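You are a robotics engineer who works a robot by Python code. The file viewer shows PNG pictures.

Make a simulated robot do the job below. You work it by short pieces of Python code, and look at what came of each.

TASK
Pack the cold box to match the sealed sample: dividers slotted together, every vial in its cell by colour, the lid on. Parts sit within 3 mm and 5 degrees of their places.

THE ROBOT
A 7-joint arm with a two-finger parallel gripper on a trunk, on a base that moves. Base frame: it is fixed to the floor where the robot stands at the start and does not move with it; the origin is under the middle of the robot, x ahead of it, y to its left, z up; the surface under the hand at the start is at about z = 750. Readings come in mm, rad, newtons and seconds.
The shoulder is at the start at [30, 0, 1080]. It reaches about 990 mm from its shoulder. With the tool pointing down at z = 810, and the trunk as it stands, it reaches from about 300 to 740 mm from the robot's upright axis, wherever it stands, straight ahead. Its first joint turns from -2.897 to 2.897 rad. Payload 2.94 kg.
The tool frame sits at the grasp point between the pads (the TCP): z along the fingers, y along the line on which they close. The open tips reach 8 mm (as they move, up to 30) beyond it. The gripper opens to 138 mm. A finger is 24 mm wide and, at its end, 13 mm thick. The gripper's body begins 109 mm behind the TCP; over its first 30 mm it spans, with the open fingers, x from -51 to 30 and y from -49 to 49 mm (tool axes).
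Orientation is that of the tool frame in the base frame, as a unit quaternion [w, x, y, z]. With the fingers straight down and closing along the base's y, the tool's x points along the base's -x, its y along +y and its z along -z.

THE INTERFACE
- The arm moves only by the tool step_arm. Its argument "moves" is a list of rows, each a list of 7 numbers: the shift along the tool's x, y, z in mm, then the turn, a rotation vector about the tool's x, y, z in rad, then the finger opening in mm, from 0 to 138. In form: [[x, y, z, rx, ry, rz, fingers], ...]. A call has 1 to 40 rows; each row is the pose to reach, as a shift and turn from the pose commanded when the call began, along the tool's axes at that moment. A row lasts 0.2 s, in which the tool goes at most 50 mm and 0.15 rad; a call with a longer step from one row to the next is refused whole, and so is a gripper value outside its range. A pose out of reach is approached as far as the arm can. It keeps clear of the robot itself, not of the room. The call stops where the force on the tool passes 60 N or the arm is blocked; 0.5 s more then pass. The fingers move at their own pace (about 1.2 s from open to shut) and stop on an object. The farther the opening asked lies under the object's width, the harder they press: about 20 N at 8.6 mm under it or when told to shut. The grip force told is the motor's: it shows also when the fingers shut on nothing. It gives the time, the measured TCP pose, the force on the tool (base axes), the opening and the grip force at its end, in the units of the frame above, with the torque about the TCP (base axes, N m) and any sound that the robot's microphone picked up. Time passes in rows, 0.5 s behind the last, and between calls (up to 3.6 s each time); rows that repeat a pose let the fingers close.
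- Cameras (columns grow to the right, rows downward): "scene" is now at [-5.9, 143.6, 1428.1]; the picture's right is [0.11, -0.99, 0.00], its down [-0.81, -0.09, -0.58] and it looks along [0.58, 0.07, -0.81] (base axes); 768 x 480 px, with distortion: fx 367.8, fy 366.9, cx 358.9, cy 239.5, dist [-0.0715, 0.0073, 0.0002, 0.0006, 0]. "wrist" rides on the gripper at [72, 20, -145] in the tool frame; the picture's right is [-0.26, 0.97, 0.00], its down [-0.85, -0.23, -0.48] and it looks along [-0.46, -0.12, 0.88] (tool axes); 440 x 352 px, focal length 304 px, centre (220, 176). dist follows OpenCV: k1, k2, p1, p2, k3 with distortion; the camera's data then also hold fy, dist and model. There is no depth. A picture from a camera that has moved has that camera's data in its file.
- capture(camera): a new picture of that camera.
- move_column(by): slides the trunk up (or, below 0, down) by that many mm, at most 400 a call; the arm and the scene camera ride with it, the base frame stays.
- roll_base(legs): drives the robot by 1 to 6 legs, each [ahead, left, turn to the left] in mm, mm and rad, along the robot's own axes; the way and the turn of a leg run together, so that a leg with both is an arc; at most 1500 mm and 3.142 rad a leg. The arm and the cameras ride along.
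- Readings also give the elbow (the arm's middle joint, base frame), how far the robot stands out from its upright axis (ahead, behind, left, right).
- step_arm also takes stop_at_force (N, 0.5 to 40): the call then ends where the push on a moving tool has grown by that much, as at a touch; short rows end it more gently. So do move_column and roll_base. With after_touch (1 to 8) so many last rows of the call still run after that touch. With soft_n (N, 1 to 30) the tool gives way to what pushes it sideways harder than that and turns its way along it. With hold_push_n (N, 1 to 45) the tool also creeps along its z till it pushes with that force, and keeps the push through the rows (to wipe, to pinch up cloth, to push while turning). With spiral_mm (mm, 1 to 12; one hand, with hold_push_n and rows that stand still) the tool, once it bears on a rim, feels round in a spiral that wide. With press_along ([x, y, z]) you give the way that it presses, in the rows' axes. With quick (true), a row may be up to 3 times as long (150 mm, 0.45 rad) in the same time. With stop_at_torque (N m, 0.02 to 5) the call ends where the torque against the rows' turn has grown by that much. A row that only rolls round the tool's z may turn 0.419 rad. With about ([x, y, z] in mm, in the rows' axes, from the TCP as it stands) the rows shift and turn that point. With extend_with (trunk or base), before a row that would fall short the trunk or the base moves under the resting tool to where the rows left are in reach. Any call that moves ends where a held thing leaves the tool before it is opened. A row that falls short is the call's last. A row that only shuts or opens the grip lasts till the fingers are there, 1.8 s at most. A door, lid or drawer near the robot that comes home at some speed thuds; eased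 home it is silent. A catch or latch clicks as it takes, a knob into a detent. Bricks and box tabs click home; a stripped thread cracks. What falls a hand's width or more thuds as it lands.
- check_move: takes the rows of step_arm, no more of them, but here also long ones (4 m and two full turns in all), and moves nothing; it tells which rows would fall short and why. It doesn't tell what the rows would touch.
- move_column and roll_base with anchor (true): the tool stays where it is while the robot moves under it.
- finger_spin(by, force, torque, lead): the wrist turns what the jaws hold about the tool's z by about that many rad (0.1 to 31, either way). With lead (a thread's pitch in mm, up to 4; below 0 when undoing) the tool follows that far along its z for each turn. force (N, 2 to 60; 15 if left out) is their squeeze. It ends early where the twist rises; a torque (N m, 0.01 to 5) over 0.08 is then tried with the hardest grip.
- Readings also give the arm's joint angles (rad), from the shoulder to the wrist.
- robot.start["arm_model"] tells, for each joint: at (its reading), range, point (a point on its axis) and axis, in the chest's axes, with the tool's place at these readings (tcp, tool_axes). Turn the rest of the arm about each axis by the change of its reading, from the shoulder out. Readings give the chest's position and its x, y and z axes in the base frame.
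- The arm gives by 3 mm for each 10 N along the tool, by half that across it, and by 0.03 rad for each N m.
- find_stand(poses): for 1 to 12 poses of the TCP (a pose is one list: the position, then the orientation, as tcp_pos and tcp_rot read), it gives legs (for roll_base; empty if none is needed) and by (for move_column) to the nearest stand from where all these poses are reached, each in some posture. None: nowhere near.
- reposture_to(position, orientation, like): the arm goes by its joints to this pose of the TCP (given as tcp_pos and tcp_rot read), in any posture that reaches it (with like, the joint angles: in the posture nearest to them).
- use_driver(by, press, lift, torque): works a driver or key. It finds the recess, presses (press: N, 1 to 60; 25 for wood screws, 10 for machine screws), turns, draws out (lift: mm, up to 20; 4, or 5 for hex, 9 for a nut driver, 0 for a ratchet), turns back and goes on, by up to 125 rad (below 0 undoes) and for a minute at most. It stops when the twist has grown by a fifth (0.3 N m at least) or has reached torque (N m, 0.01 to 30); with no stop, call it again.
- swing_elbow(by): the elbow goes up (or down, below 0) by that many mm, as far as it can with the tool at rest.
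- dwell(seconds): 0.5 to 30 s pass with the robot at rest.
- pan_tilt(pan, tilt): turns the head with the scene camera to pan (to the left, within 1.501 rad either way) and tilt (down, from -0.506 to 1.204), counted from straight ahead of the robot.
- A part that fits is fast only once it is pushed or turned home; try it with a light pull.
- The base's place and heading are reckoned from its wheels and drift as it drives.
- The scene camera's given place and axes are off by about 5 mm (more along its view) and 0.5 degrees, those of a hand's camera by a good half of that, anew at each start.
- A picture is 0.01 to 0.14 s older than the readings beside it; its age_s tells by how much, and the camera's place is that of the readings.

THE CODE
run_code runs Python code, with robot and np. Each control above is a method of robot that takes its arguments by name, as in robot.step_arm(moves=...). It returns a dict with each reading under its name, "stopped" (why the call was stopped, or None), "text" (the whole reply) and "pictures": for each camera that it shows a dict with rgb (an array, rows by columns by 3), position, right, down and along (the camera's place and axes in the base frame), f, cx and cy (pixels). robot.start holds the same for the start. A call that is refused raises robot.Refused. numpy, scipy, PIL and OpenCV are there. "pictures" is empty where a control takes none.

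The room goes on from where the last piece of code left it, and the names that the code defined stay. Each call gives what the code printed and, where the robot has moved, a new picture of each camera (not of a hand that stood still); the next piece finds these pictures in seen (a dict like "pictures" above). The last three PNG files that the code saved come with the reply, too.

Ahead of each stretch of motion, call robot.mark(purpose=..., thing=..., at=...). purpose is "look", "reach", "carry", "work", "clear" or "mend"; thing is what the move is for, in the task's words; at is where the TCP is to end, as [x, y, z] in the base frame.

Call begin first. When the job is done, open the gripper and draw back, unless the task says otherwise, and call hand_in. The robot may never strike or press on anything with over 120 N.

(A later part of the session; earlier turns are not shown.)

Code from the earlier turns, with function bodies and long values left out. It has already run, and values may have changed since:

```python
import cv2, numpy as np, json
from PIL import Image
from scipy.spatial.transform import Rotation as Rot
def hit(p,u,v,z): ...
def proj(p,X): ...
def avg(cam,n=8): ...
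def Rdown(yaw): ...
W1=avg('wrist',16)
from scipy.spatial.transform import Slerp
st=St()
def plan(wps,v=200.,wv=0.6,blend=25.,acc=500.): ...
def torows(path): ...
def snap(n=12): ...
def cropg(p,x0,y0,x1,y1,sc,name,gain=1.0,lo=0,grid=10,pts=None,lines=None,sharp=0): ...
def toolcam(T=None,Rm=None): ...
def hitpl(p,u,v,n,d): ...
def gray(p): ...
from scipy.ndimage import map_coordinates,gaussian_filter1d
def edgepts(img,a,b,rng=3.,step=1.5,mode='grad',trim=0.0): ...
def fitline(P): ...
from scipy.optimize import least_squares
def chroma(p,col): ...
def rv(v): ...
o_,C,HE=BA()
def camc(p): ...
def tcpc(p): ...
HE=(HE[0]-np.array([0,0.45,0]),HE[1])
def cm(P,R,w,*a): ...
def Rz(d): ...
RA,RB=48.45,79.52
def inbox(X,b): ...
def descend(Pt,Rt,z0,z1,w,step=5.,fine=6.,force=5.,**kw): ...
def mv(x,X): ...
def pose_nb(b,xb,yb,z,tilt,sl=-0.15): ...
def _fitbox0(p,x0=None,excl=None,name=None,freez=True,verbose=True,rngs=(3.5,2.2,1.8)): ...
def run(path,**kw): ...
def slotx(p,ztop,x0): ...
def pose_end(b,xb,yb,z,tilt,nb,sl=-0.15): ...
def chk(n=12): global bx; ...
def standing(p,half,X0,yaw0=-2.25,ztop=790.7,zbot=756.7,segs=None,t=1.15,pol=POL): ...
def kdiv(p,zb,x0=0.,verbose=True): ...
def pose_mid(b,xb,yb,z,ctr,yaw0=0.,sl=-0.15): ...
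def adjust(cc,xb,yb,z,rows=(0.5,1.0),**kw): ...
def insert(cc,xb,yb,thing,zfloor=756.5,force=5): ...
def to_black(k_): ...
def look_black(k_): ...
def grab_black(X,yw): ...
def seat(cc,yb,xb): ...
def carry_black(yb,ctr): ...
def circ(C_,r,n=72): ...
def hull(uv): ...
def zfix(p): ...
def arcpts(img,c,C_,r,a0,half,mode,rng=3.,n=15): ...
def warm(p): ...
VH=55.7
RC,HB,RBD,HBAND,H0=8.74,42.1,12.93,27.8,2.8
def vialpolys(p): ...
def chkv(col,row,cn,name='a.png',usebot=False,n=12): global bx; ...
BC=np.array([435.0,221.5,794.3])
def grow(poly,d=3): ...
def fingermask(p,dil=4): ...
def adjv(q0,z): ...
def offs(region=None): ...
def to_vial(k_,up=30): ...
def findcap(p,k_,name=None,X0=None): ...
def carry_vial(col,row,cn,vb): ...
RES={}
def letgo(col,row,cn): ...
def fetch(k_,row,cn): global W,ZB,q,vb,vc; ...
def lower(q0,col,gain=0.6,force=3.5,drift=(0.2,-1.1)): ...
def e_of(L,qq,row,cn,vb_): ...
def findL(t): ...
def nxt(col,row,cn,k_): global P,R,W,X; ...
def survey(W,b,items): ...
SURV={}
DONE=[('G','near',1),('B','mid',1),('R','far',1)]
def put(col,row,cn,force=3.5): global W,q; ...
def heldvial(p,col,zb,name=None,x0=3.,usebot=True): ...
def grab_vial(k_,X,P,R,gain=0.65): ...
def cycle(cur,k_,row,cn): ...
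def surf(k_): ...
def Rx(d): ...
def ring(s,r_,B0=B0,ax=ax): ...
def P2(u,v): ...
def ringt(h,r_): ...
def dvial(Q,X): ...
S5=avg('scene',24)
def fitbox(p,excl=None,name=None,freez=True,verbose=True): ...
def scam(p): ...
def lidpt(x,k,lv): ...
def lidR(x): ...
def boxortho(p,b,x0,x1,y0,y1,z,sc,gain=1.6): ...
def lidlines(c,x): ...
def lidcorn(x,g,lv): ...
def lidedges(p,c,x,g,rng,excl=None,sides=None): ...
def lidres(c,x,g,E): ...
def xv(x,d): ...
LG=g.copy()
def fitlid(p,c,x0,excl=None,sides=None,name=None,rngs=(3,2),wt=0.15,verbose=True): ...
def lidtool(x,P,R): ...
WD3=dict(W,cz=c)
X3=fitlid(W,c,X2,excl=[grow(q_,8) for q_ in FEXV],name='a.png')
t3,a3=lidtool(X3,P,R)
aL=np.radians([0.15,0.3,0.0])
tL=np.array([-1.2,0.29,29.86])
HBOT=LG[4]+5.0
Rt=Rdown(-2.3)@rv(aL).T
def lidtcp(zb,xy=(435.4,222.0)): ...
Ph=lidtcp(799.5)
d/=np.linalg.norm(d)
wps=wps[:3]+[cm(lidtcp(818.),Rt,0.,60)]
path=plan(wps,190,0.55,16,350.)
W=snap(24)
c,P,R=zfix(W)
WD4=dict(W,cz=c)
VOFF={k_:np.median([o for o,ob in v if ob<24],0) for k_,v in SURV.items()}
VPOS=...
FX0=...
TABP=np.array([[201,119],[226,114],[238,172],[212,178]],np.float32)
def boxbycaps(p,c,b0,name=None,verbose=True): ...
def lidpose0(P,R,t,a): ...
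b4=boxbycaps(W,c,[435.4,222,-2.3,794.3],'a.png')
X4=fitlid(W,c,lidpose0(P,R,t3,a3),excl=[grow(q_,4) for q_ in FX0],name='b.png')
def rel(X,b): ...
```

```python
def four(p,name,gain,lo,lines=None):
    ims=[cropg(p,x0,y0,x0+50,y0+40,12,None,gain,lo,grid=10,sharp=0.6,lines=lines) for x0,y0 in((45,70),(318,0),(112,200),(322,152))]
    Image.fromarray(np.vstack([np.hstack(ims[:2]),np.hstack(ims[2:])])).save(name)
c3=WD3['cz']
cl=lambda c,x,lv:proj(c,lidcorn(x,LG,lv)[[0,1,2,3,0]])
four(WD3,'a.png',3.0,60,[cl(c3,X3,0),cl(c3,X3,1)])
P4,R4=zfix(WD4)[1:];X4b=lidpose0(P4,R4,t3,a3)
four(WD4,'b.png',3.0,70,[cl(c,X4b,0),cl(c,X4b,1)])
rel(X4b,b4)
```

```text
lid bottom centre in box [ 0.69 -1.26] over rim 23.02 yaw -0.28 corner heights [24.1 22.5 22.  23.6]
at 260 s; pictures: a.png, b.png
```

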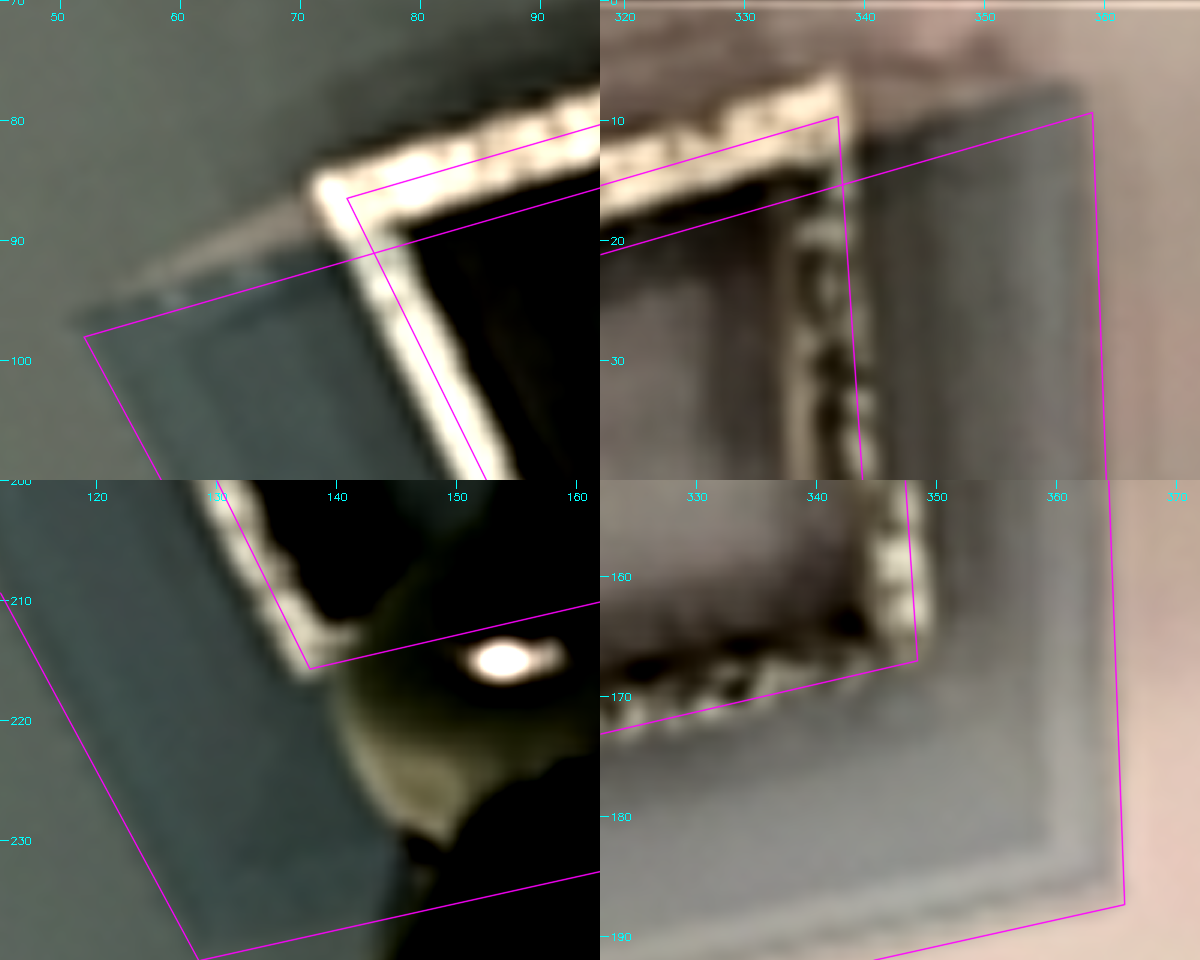

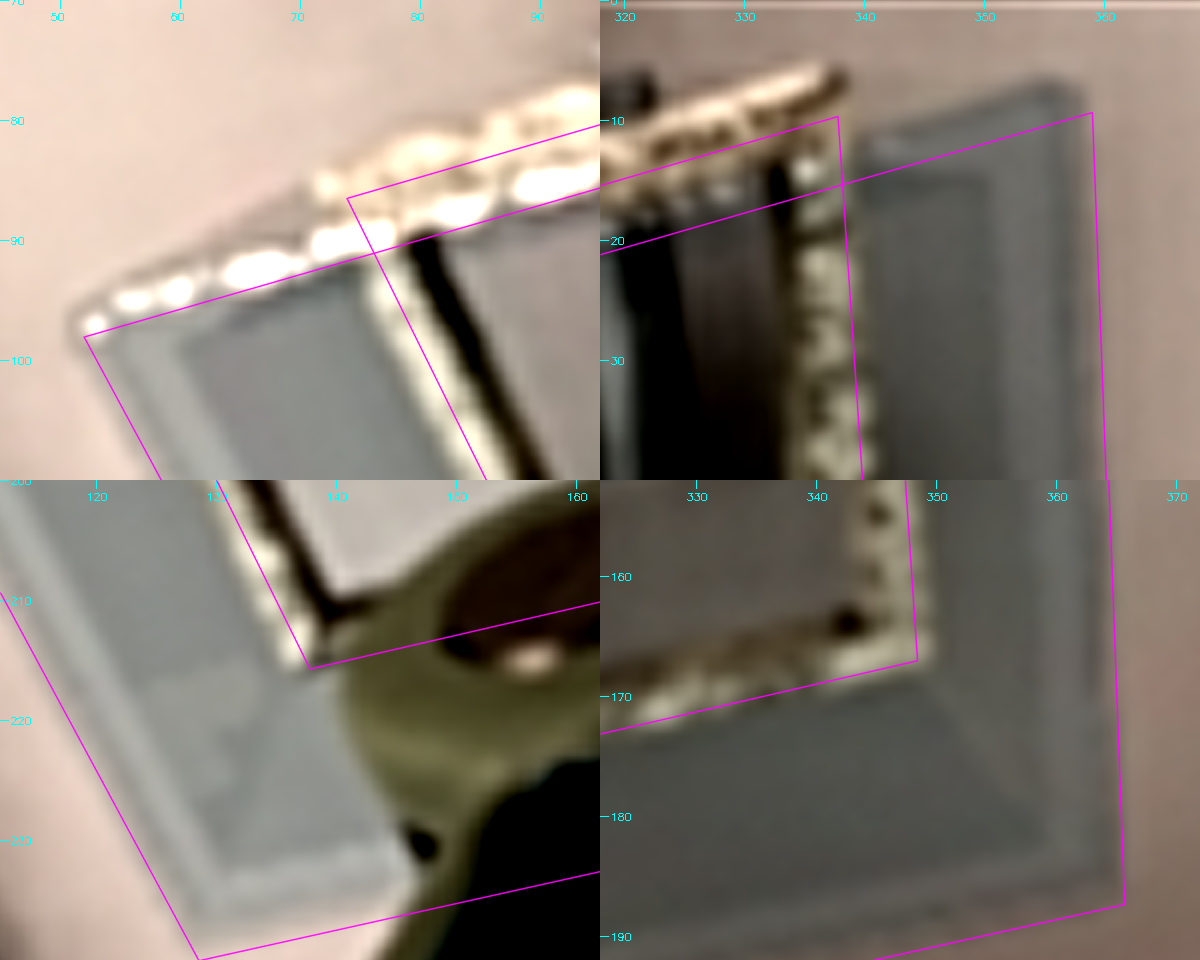

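```python
tc=toolcam(*HE)
c,P4,R4=zfix(WD4)
gi=gray(WD4)
near=np.array([[53.3,95.0],[70.8,89],[355.9,6.5],[339.3,11.25]])
x0=lidpose0(P4,R4,np.array([0,0,29.8]),np.array([0,0,-0.2]))
E=[e for e in lidedges(WD4,c,x0,LG,2,[grow(q_,4) for q_ in FX0]) if e[0]==1]
cs=proj(c,lidcorn(x0,LG,1));e2=edgepts(gi,cs[2],cs[3],2.5,mode='grad',trim=4)
e2=np.array([q_ for q_ in e2 if all(cv2.pointPolygonTest(f,(float(q_[0]),float(q_[1])),True)<-3 for f in FX0)])
E=[e for e in E if e[1]!=2]+[(1,2,e2),(1,0,np.repeat(near,12,0))]
def res(z,rb=1.0):
    x=z[:6];L2,S2_,Hb,hb=z[6:10];Rq=lidR(x);camL=(c['position']-x[:3])@Rq;o=[]
    for lv,i,e in E:
        ax_,sgn=[(1,1),(0,1),(1,-1),(0,-1)][i];half=(L2,S2_)[ax_]
        pts=np.array([(hitpl(c,*q_,Rq[:,2],Rq[:,2]@x[:3]+LG[4])-x[:3])@Rq for q_ in e[::2]])
        th=np.arctan2(max(half-sgn*camL[ax_],0),camL[2]-LG[4]);cut=rb*(np.tan(th)+1-1/np.cos(th))
        o.append(sgn*pts[:,ax_]-(half-cut))
    q=np.array([[-L2,S2_,LG[4]-Hb],[L2,S2_,LG[4]-Hb],[L2,-S2_,LG[4]-Hb+hb],[-L2,-S2_,LG[4]-Hb+hb]])
    o.append(((proj(c,x[:3]+q@Rq.T)-[[71,84.6],[338.4,5.7],[349.3,168.0],[136.8,217.0]])*2).ravel())
    o.append([((x[:3]+Rq@[0,0,LG[4]]-P4)@R4)[2]*3-29.8*3,(L2-S2_-31.1)*8])
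    return np.concatenate(o)
for rb in(0,1.0,1.5):
    s=least_squares(res,np.r_[x0,85,53.9,34,4],loss='soft_l1',f_scale=0.4,args=(rb,));print(rb,np.round(s.x,2),round(s.cost,2));t5,a5=lidtool(s.x[:6],P4,R4);rel(s.x[:6],b4)
```

```text
0 [435.61 219.61 822.09   0.28   0.19  87.64  85.14  54.52  28.48   0.79] 5.02
top centre in tool [-0.34 -0.29 29.87] turn [ 0.02  0.48 -0.13]
lid bottom centre in box [-0.18 -1.62] over rim 23.01 yaw -0.15 corner heights [23.5 23.  22.5 23. ]
1.0 [435.88 219.54 822.09   0.23   0.2   87.64  85.52  54.74  29.32   0.8 ] 4.7
top centre in tool [-0.59 -0.34 29.87] turn [ 0.03  0.43 -0.13]
lid bottom centre in box [ 0.1  -1.68] over rim 23.01 yaw -0.14 corner heights [23.5 22.9 22.5 23.1]
1.5 [436.02 219.51 822.09   0.2    0.2   87.64  85.71  54.85  29.74   0.8 ] 4.56
top centre in tool [-0.71 -0.37 29.87] turn [ 0.04  0.4  -0.13]
lid bottom centre in box [ 0.24 -1.71] over rim 23.01 yaw -0.15 corner heights [23.5 22.9 22.5 23.1]
at 260 s; pictures: none, as the robot has not moved
```

```python
tL=np.array([-0.5,-0.3,29.87]);aL=np.array([0.03,0.43,-0.13])
def chkl(n=24,name='a.png'):
    global bl
    W=snap(n);c,P,R=zfix(W);W['cz']=c
    bl=boxbycaps(W,c,[435.6,221.5,-2.25,794.3]);X=lidpose0(P,R,tL,aL);e=rel(X,bl)
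    if name:
        B=lambda Q:np.array(Q)@Rz(bl[2]).T+[bl[0],bl[1],bl[3]-BC[2]]
        cropg(W,30,0,410,260,3.4,name,1.7,10,grid=20,sharp=0.8)
    return W,e,X
st.dP=P4-st.P;st.dR=R4@st.R.T
d=np.array([0.4,0.8,0]);Rn=Rz(0.12)@st.R
robot.mark(purpose="carry",thing="lid",at=[float(x) for x in P4+d-[0,0,31]])
r=run([(st.P+d*min(1,z/9)-[0,0,z],Rn,0.) for z in(3,8,13,17,19.5,20.5)],stop_at_force=3)
W,e,X=chkl();WD5=W
```

```text
t 261.7 cmd [433.7 221.3 867.6] tcp-cmd [ 0.8 -0.4 -5.7] [-0.01 -0.03 -0.15] fk-cmd [ 0.2  0.  -5.4] [-0.01  0.01  0.01] cam-cmd [ 0.5 -0.4 -5.7] [-0.07  0.05 -0.09]
   F [-0.3, 0.2, -1.4] T [0.01, 0.06, -0.01] w 12.1 ff 20.2 stopped None chest z 1080.5 q [0.513, 0.475, 0.63, 2.121, -0.452, 0.672, 0.469]
box by caps [435.23 221.14  -2.13 794.58  -0.05  -0.17] 15 rms 0.14
lid bottom centre in box [-0.68 -0.69] over rim 3.64 yaw -0.20 corner heights [4.1 3.5 3.2 3.8]
at 262 s; pictures: scene, wrist, a.png
```

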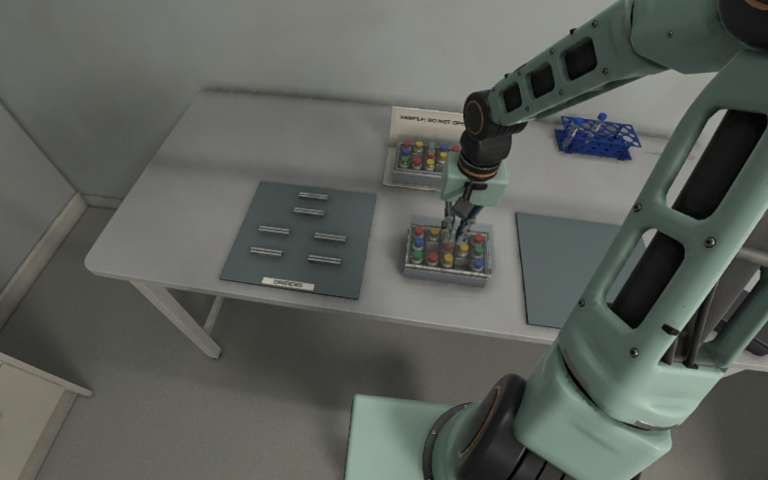

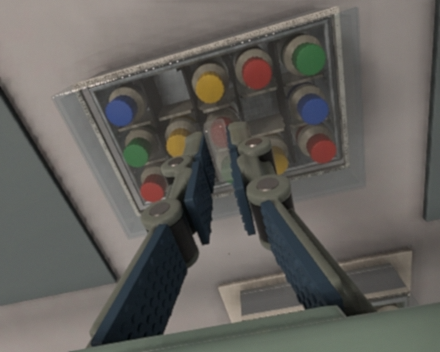

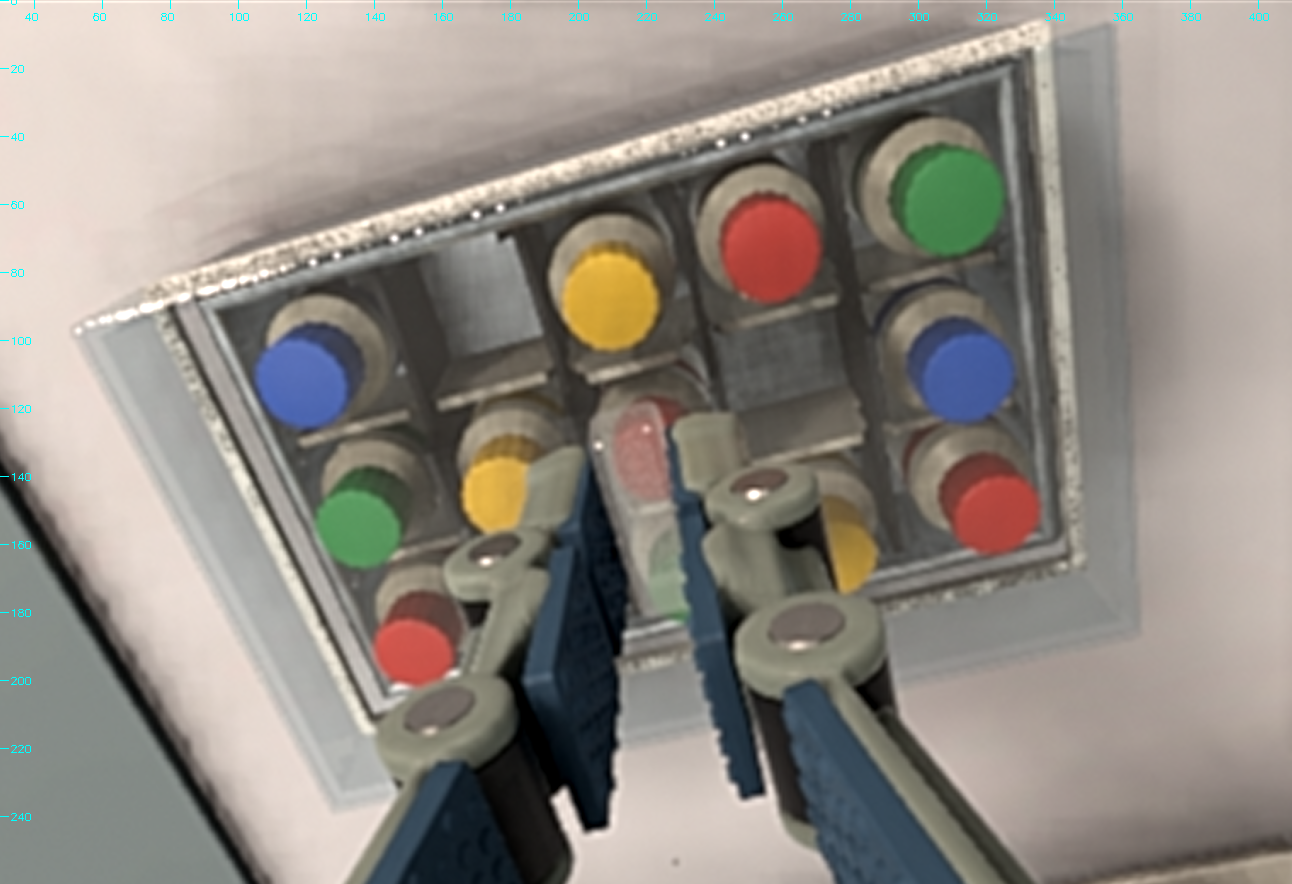

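```python
d=np.array([0.5,0.45,0]);Rn=Rz(0.15)@st.R
r=run([(st.P+d-[0,0,z],Rn,0.) for z in(0.8,2,3.2,4.5,6,7.5,9,10.5,12,13.5)],stop_at_force=5)
print([l for l in r['text'].split('\n') if 'sound' in l.lower() or 'click' in l.lower()])
W,e,X=chkl();WD6=W
```

```text
t 264.2 cmd [434.2 221.7 854.1] tcp-cmd [ 0.8  0.2 -4.8] [-0.01 -0.37 -0.3 ] fk-cmd [ 0.9  0.7 -4.2] [ 0.1  -0.29 -0.25] cam-cmd [ 0.8  2.4 -4.7] [-0.06 -0.17 -0.25]
   F [0.4, -0.8, 0.1] T [0.04, -0.05, -0.03] w 12.1 ff 19.8 stopped None chest z 1080.6 q [0.489, 0.501, 0.604, 2.126, -0.478, 0.637, 0.494]
[]
box by caps [435.71 222.89  -2.15 794.55  -0.06  -0.14] 14 rms 0.14
lid bottom centre in box [0.4  0.71] over rim -8.72 yaw -0.19 corner heights [-8.5 -9.1 -8.9 -8.4]
at 264 s; pictures: scene, wrist, a.png
```

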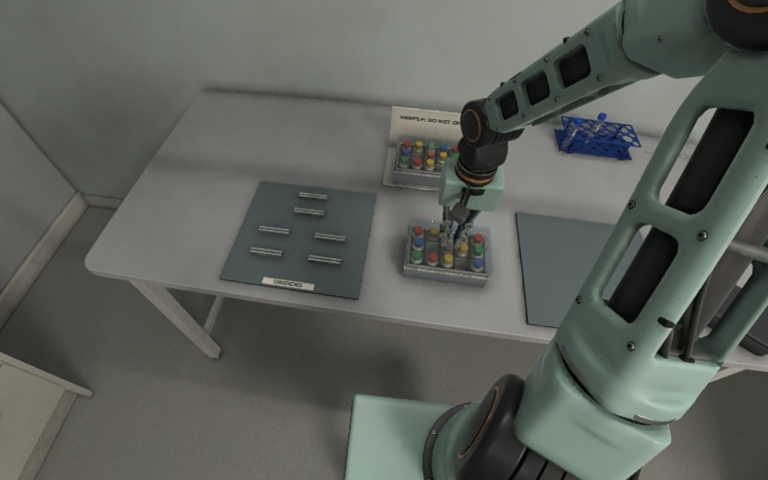

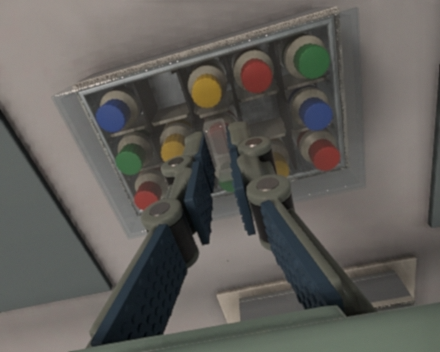

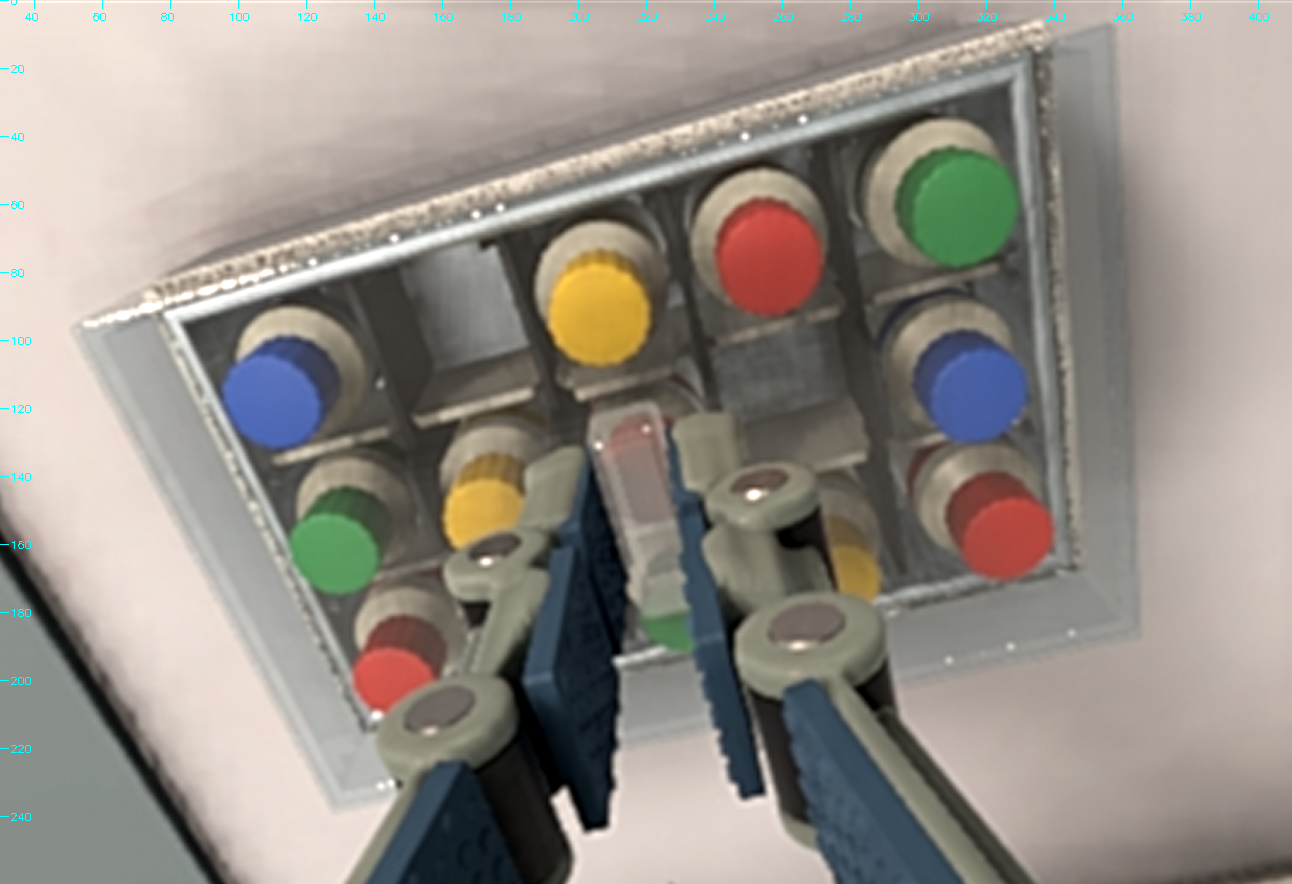

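```python
P6=zfix(WD6)[1]
robot.mark(purpose="work",thing="lid",at=[float(P6[0]),float(P6[1]),float(P6[2]-1)])
Pseat=st.P.copy()
r=run([(st.P-[0,0,z],st.R,0.) for z in(2,4,6,8,9,9,9)],stop_at_force=36)
print(r['text'])
W=snap(24);c=camc(W);P,R=tcpc(W);bl=boxbycaps(W,c,[435.7,222.5,-2.2,794.3]);X=lidpose0(P,R,tL,aL);e=rel(X,bl);WD7=dict(W,cz=c)
cropg(W,30,0,410,260,3.4,'a.png',1.7,10,grid=20,sharp=0.8)
four(W,'b.png',3.0,70,[cl(c,X,0),cl(c,X,1)])
```

```text
t 265.7 cmd [434.2 221.7 845.1] tcp-cmd [0.7 0.3 4.1] [-0.13 -0.37 -0.3 ] fk-cmd [ 0.8 -0.3  3.6] [-0.14 -0.31 -0.22] cam-cmd [0.8 2.7 4.1] [-0.16 -0.17 -0.26]
   F [-3.0, 0.0, 23.7] T [0.01, 0.02, -0.01] w 12.1 ff 20.3 stopped None chest z 1079.1 q [0.483, 0.504, 0.599, 2.121, -0.482, 0.641, 0.497]
    mean force [-3.14, -0.76, 23.45]
time_s: 265.7
tcp_pos: [434.9, 222.0, 849.2]
tcp_rot: [0.006, 0.022, 1.0, -0.002]
ft_force: [-3.0, 0.0, 23.7]
mean force: [-3.14, -0.76, 23.45]
wrist_torque: [0.01, 0.02, -0.01]
width: 12.1
finger_force: 20.3
joint angles: [0.483, 0.504, 0.599, 2.121, -0.482, 0.641, 0.497]
elbow: [216.4, 133.1, 1378.9]
joints allow a turn about the tool's z of: [3.84, -4.014]
trunk travel left (down, up): [-300.0, 154.0]
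robot x, y, heading: [-0.9, 212.3, 0.001]
stands out: [486.0, 283.0, 283.0, 283.0]
chest position: [-2.2, 209.8, 1079.1]
chest axes: [[1.0, 0.0042, 0.002], [-0.0042, 1.0, 0.0001], [-0.002, -0.0001, 1.0]]
head pan, tilt: [0.115, 0.951]
box by caps [435.78 222.89  -2.14 794.3   -0.05  -0.15] 14 rms 0.13
lid bottom centre in box [0.32 0.64] over rim -8.83 yaw -0.21 corner heights [-8.5 -9.3 -9.2 -8.4]
at 266 s; pictures: scene, wrist, a.png, b.png
```

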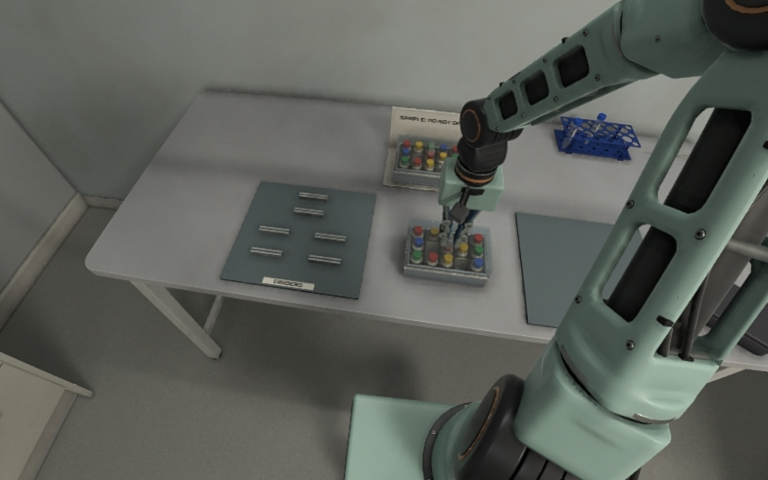

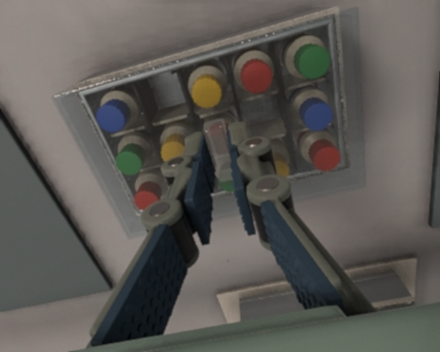

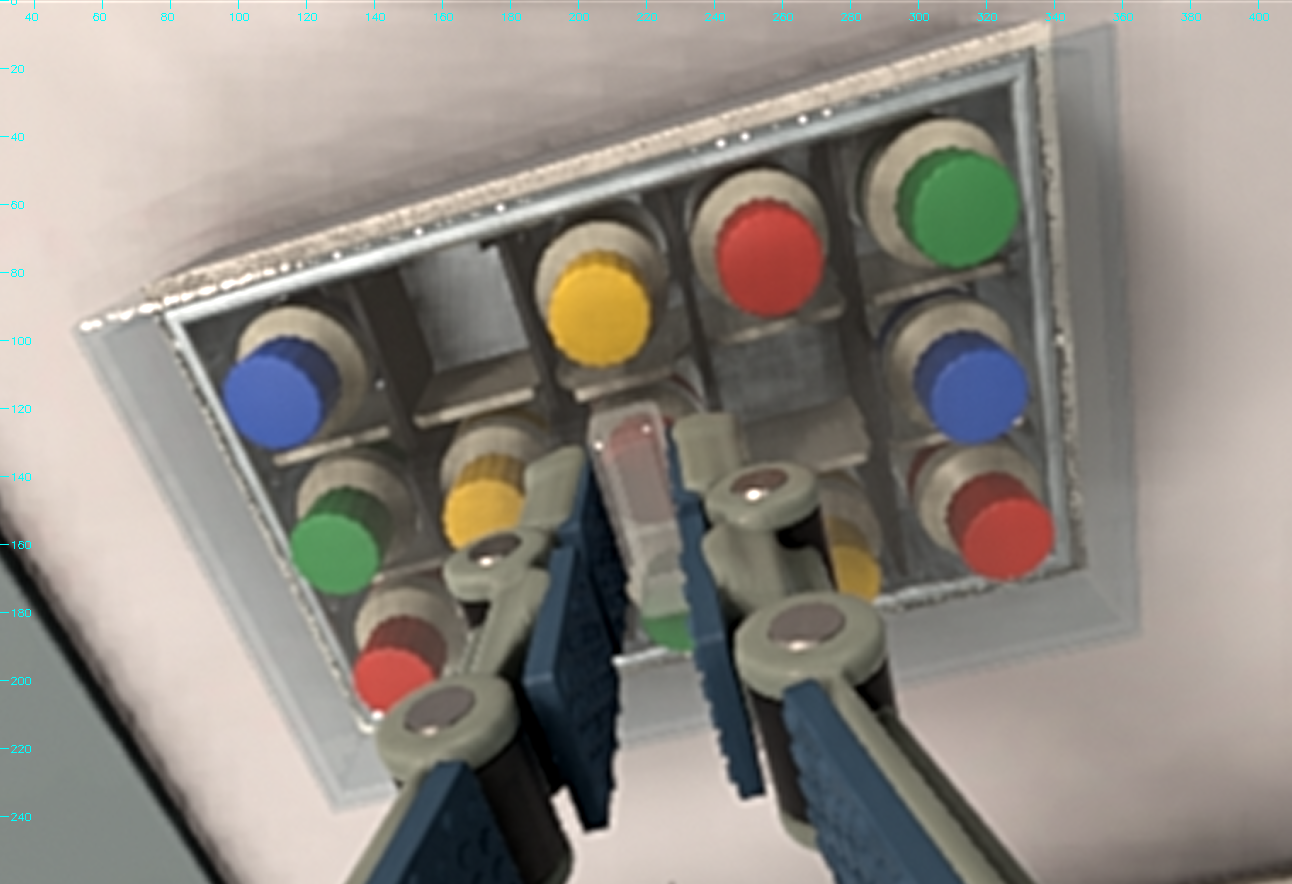

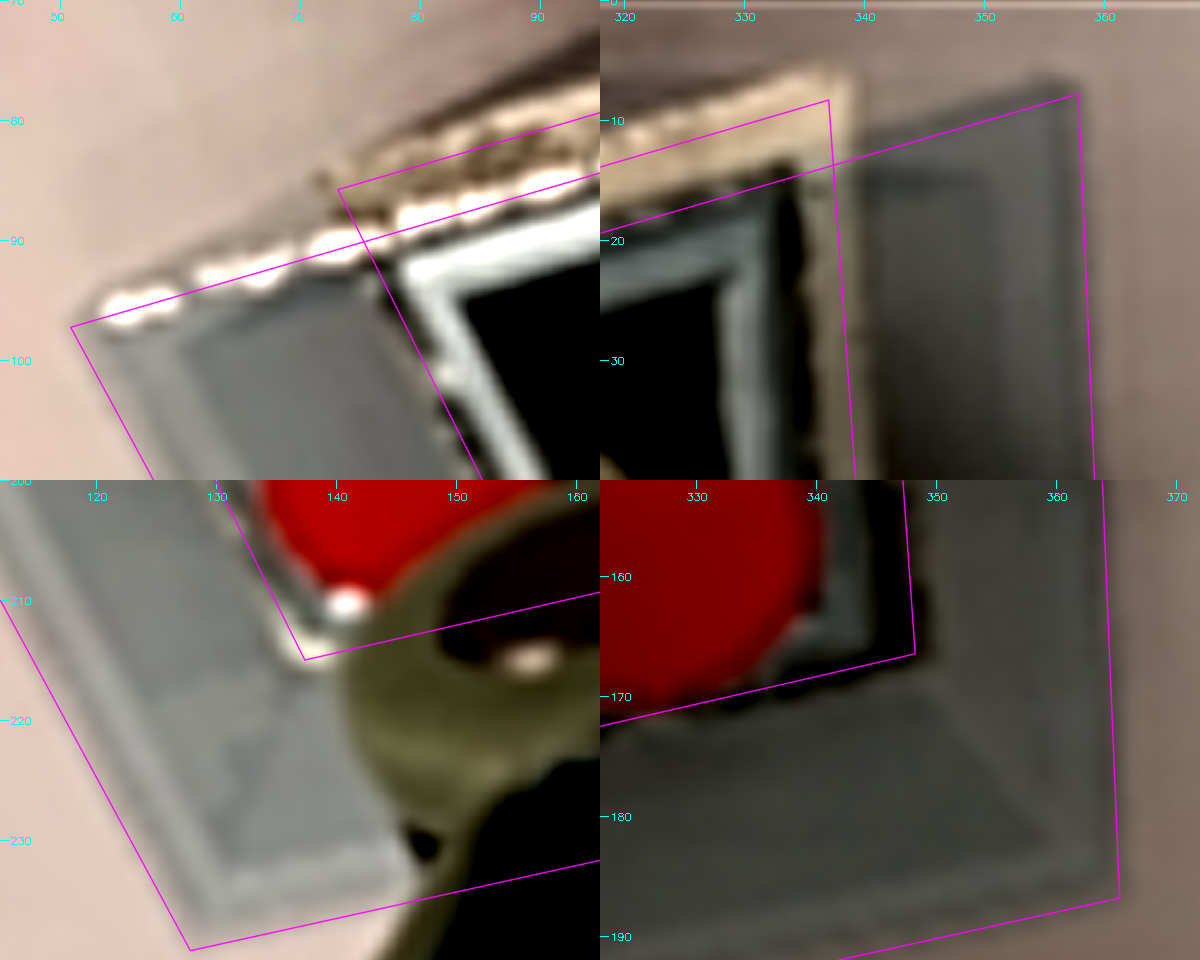

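```python
robot.mark(purpose="work",thing="lid",at=[float(P6[0]),float(P6[1]),float(P6[2]+1)])
r=run([(Pseat+[0,0,z],st.R,0.) for z in(-5,-2,0.5,2,2,2,2)])
print([l for l in r['text'].split('\n') if 'sound' in l.lower() or 'click' in l.lower()])
W=snap(24);c=camc(W);P,R=tcpc(W);print(np.round(P,2));bl=boxbycaps(W,c,[435.7,222.5,-2.2,794.3]);X=lidpose0(P,R,tL,aL);e=rel(X,bl);WD8=dict(W,cz=c)
cropg(W,30,0,410,260,3.4,'a.png',1.7,10,grid=20,sharp=0.8)
```

```text
t 267.2 cmd [434.2 221.7 856.1] tcp-cmd [-0.8  1.7 -7.4] [-0.35 -0.02 -0.3 ] fk-cmd [-0.   0.8 -6.7] [-0.16  0.07 -0.22] cam-cmd [ 0.8  2.9 -6. ] [-0.14  0.13 -0.25]
   F [0.7, -2.9, -2.5] T [-0.08, -0.01, 0.01] w 12.1 ff 19.8 stopped None chest z 1079.5 q [0.482, 0.499, 0.6, 2.124, -0.475, 0.646, 0.494]
    mean force [0.33, -2.0, -1.7]
[]
[434.62 224.41 849.93]
box by caps [435.39 223.11  -2.19 793.8   -0.06  -0.13] 14 rms 0.13
lid bottom centre in box [-0.36  0.67] over rim -7.82 yaw -0.15 corner heights [-7.2 -8.  -8.4 -7.6]
at 267 s; pictures: scene, wrist, a.png
```

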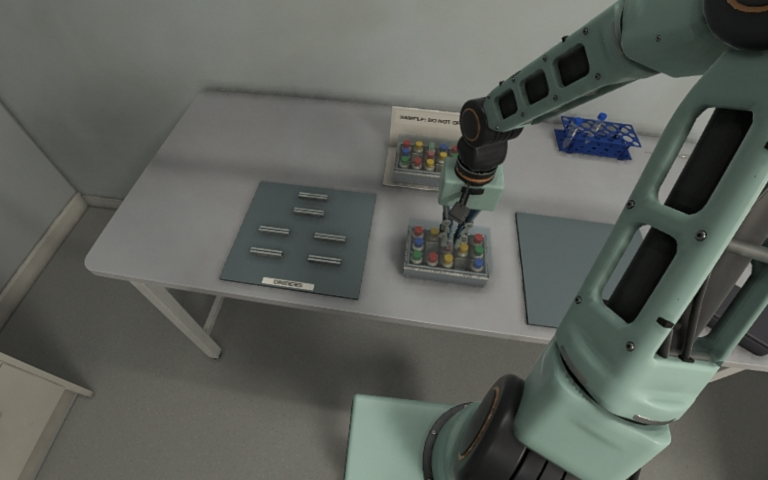

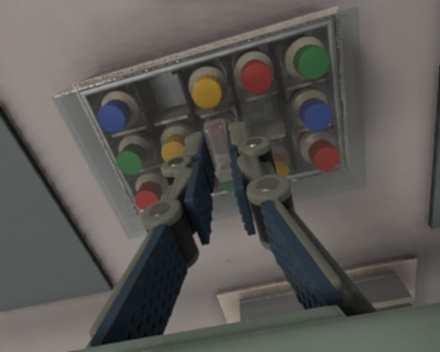

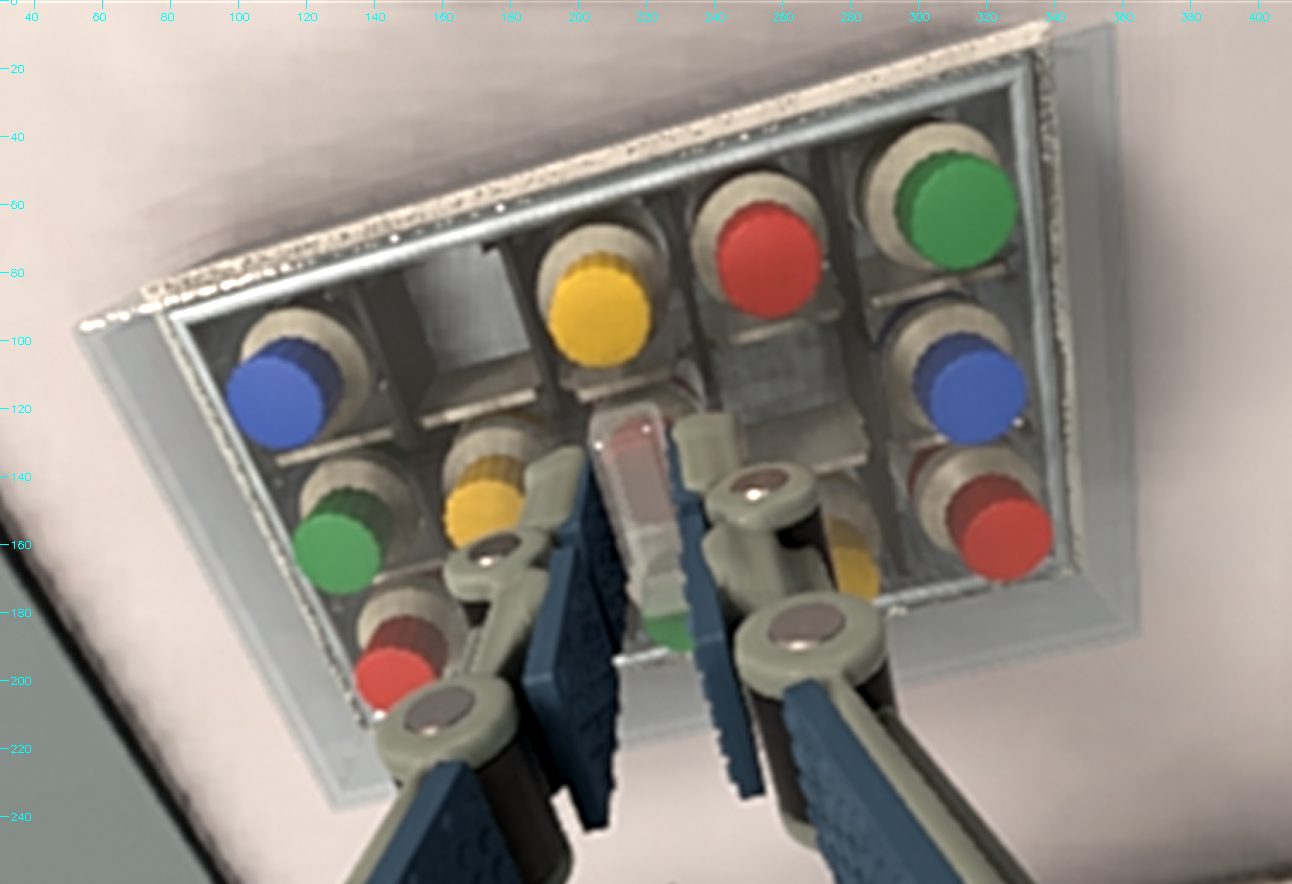

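```python
S7=avg('scene',32);sc=scam(S7)
a=cropg(S7,395,205,500,295,10,None,2.2,30,grid=10,sharp=0.8);b=cropg(S5,395,205,500,295,10,None,2.2,30,grid=10,sharp=0.8)
Image.fromarray(np.vstack([a[450:],b[450:]])).save('a.png')
cropg(W1,275,175,430,290,8,'b.png',2.0,30,grid=10,sharp=0.8)
cropg(WD8,205,245,430,330,6,'c.png',2.4,30,grid=10,sharp=0.8)
```

```text
at 267 s; pictures: a.png, b.png, c.png
```

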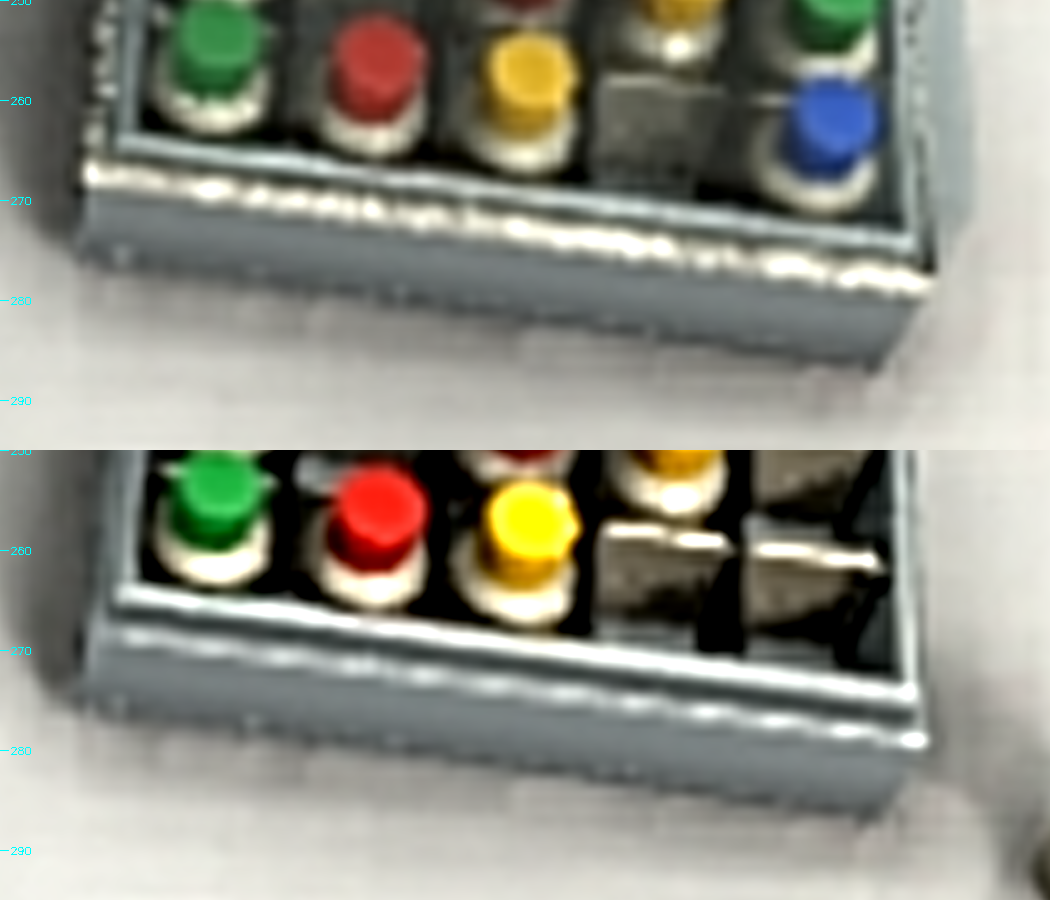

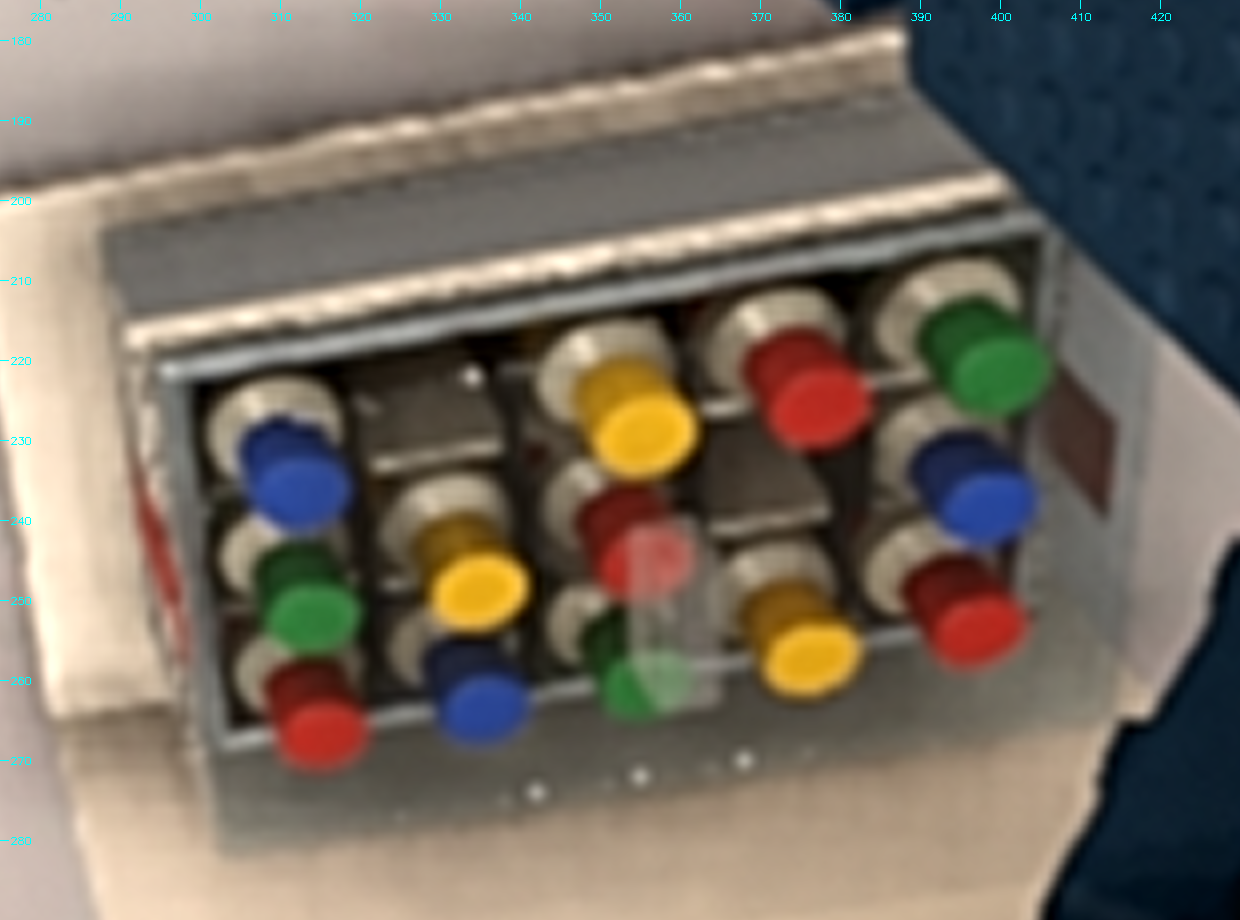

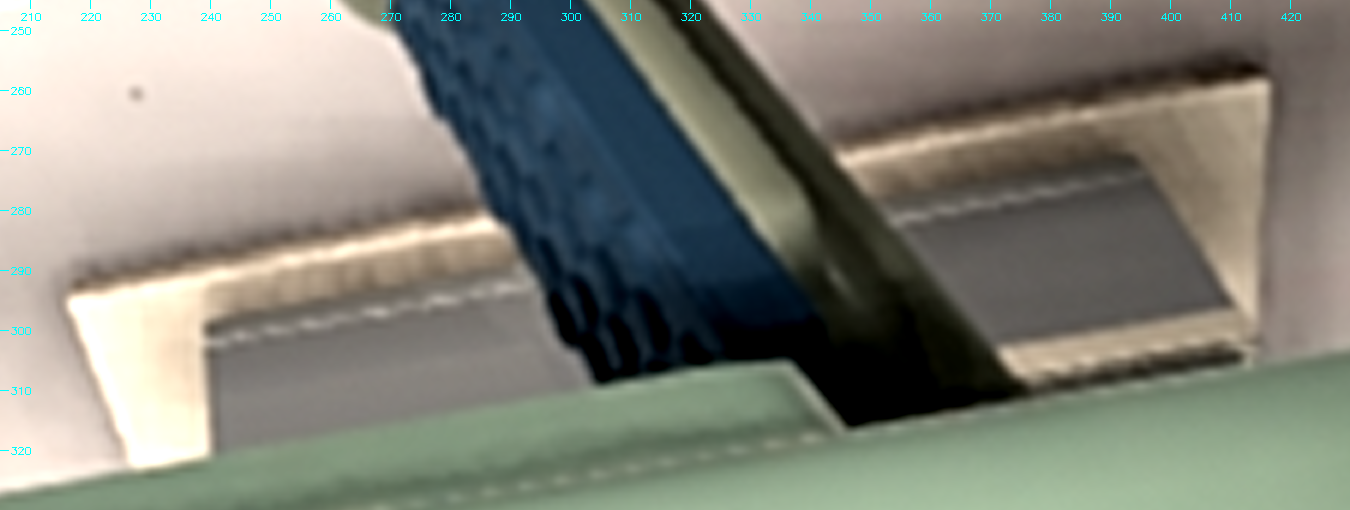

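```python
def prof(p,c,xr,yaw,yc,zr,ys=np.linspace(-65,65,60)):
    # brightness on the vertical plane of the near outer wall, against height under the rim
    zs=np.arange(-46,16,0.25);Q=np.array([[-53.9,y,z] for z in zs for y in ys])@Rz(yaw).T+[xr,yc,zr]
    uv=proj(c,Q);return zs,map_coordinates(gray(p),[uv[:,1],uv[:,0]],order=3).reshape(len(zs),-1).mean(1)
def rimfit(p,c,x0,zr):
    x=np.array(x0,float)
    for _ in range(2):
        a,b=proj(c,np.array([[-RA,-70,0],[-RA,70,0]])@Rz(x[2]).T+[x[0],x[1],zr]);e=edgepts(gray(p),a,b,1.5,step=1,mode='ridge')
        Q=np.array([hit(c,*q_,zr) for q_ in e]);l=fitline(Q[:,:2]);l*=np.sign(l[0]);x[2]=np.degrees(np.arctan2(l[1],l[0]));x[0]=(RA-l[2]-l[1]*x[1])/l[0]
    return x
out={}
for lab,p,c,x0,zr in(('mine open',S5,scam(S5),[435.3,221.7,-2.3],794.3),('mine lid',S7,sc,[435.3,222,-2.3],794.3)):
    x=rimfit(p,c,x0,zr);out[lab]=prof(p,c,x[0],x[2],x[1],zr);print(lab,np.round(x,1))
# sample's near rim from the scene and first wrist pictures
A_=hit(scam(S5),396.3,168.6,800.3);B_=hit(scam(S5),462.2,175.8,800.3);m=(A_+B_)/2;print(np.round(A_,1),np.round(B_,1))
for lab,p,c in(('sample scene',S5,scam(S5)),('sample wrist',W1,C['W1'])):
    x=rimfit(p,c,[m[0]+RA,m[1]-2,-2.3],800.3);out[lab]=prof(p,c,x[0],x[2],x[1],800.3);print(lab,np.round(x,1))
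im=np.full((700,1100,3),255,np.uint8)
for (lab,(zs,v)),col,k in zip(out.items(),[(0,0,0),(255,0,0),(0,0,255),(0,160,0)],range(4)):
    cv2.polylines(im,[np.c_[(zs+46)*17+20,680-v*3.2].astype(np.int32)],False,col,2);cv2.putText(im,lab,(30,30+25*k),0,0.7,col,2)
    m_=(zs>-14)&(zs<-1);print(lab,'band peak',zs[m_][v[m_].argmax()],'lower edge',zs[m_][np.gradient(v)[m_].argmax()])
for z in range(-45,16,5): cv2.line(im,((z+46)*17+20,670),((z+46)*17+20,690),(0,0,0),1);cv2.putText(im,str(z),((z+46)*17+8,665),0,0.5,(0,0,0),1)
Image.fromarray(im).save('a.png')
```

```text
mine open [434.8 221.7  -2. ]
mine lid [434.7 222.   -2.1]
[656.8 342.2 800.3] [652.1 181.8 800.3]
sample scene [702.9 260.   -2.3]
sample wrist [704.4 260.   -2.2]
mine open band peak -7.75 lower edge -11.0
mine lid band peak -4.75 lower edge -8.75
sample scene band peak -5.25 lower edge -8.25
sample wrist band peak -5.5 lower edge -8.75
at 267 s; pictures: a.png
```

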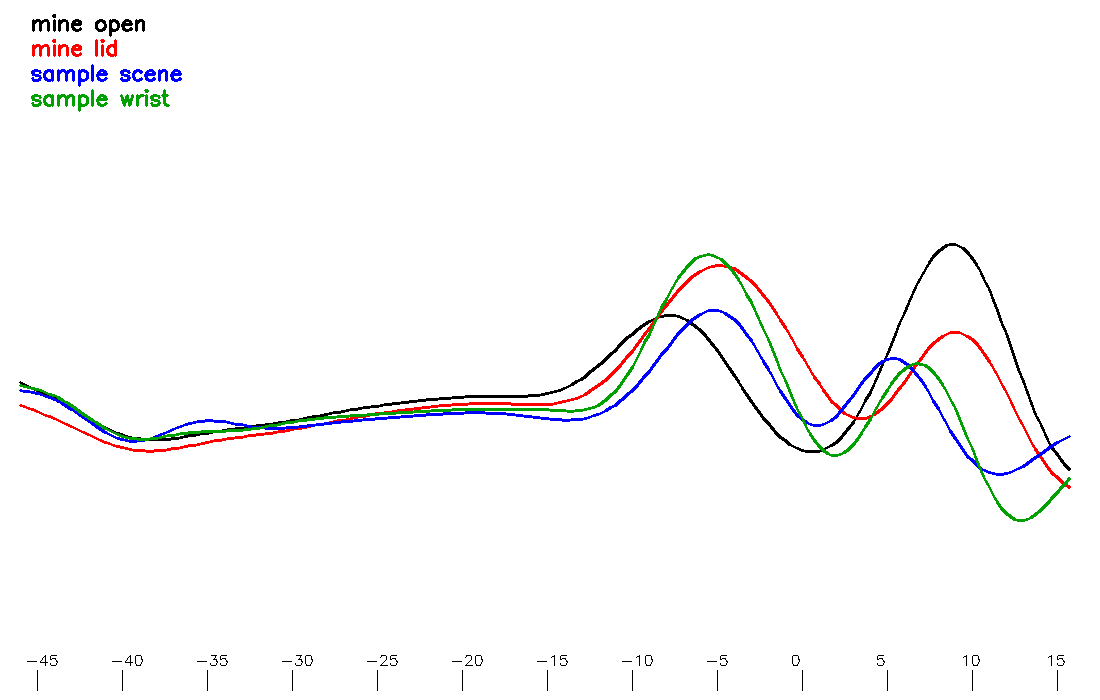

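```python
robot.mark(purpose="work",thing="lid",at=[float(P6[0]),float(P6[1]),float(P6[2])])
dd=np.array([0.1,-0.6,0])
r=run([(Pseat+dd+[0,0,z],st.R,0.) for z in(0,-3,-7,-11,-13.5,-13.5,-13.5)])
print(r['text'][:330]);print([l for l in r['text'].split('\n') if 'sound' in l.lower() or 'click' in l.lower()]);print([k for k in r.keys()])
W=snap(16);c=camc(W);P,R=tcpc(W);print(np.round(P,2));bl=boxbycaps(W,c,[435.7,222.5,-2.2,794.3]);X=lidpose0(P,R,tL,aL);e=rel(X,bl);WD9=dict(W,cz=c)
```

```text
t 268.7 cmd [434.3 221.1 840.6] tcp-cmd [-0.5  1.3  6.9] [-0.13 -0.37 -0.3 ] fk-cmd [1.2 1.2 9.3] [-0.11 -0.42 -0.1 ] cam-cmd [-0.8  2.4  7. ] [-0.15 -0.26 -0.2 ]
   F [-1.6, -1.9, 33.0] T [-0.03, 0.11, 0.01] w 12.1 ff 19.9 stopped None chest z 1081.5 q [0.475, 0.506, 0.592, 2.122, -0.482, 0.635, 0.497]
    mean force [-2.54, -1.62, 34.08]
time_s: 268.7
tcp_pos: [433.8, 222.4, 847.5]
tcp_rot: [0.006, 0.022, 1.0, -0.002]
ft_force: [-1.6, -1.9, 33.0]
mean force: [-2.54, -1.62, 34.08]
wrist_torque: [-0.03, 0.11, 0.01]
width: 12.1
finger_force: 19.9
joint angles: [0.475, 0.506, 0.592, 2.122, -0.482, 0.635, 0.497]
elbow: [214.9, 137.8, 1380.9]
joints allow a turn about
[]
['stopped', 'text', 'time_s', 'tcp_pos', 'tcp_rot', 'ft_force', 'mean force', 'wrist_torque', 'width', 'finger_force', 'joint angles', 'elbow', "joints allow a turn about the tool's z of", 'trunk travel left (down, up)', 'robot x, y, heading', 'stands out', 'chest position', 'chest axes', 'head pan, tilt', 'pictures']
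[434.11 223.36 847.92]
box by caps [434.87 222.1   -2.1  793.89  -0.05  -0.14] 14 rms 0.12
lid bottom centre in box [0.08 0.64] over rim -9.91 yaw -0.20 corner heights [ -9.7 -10.4 -10.2  -9.4]
at 269 s; pictures: scene, wrist
```

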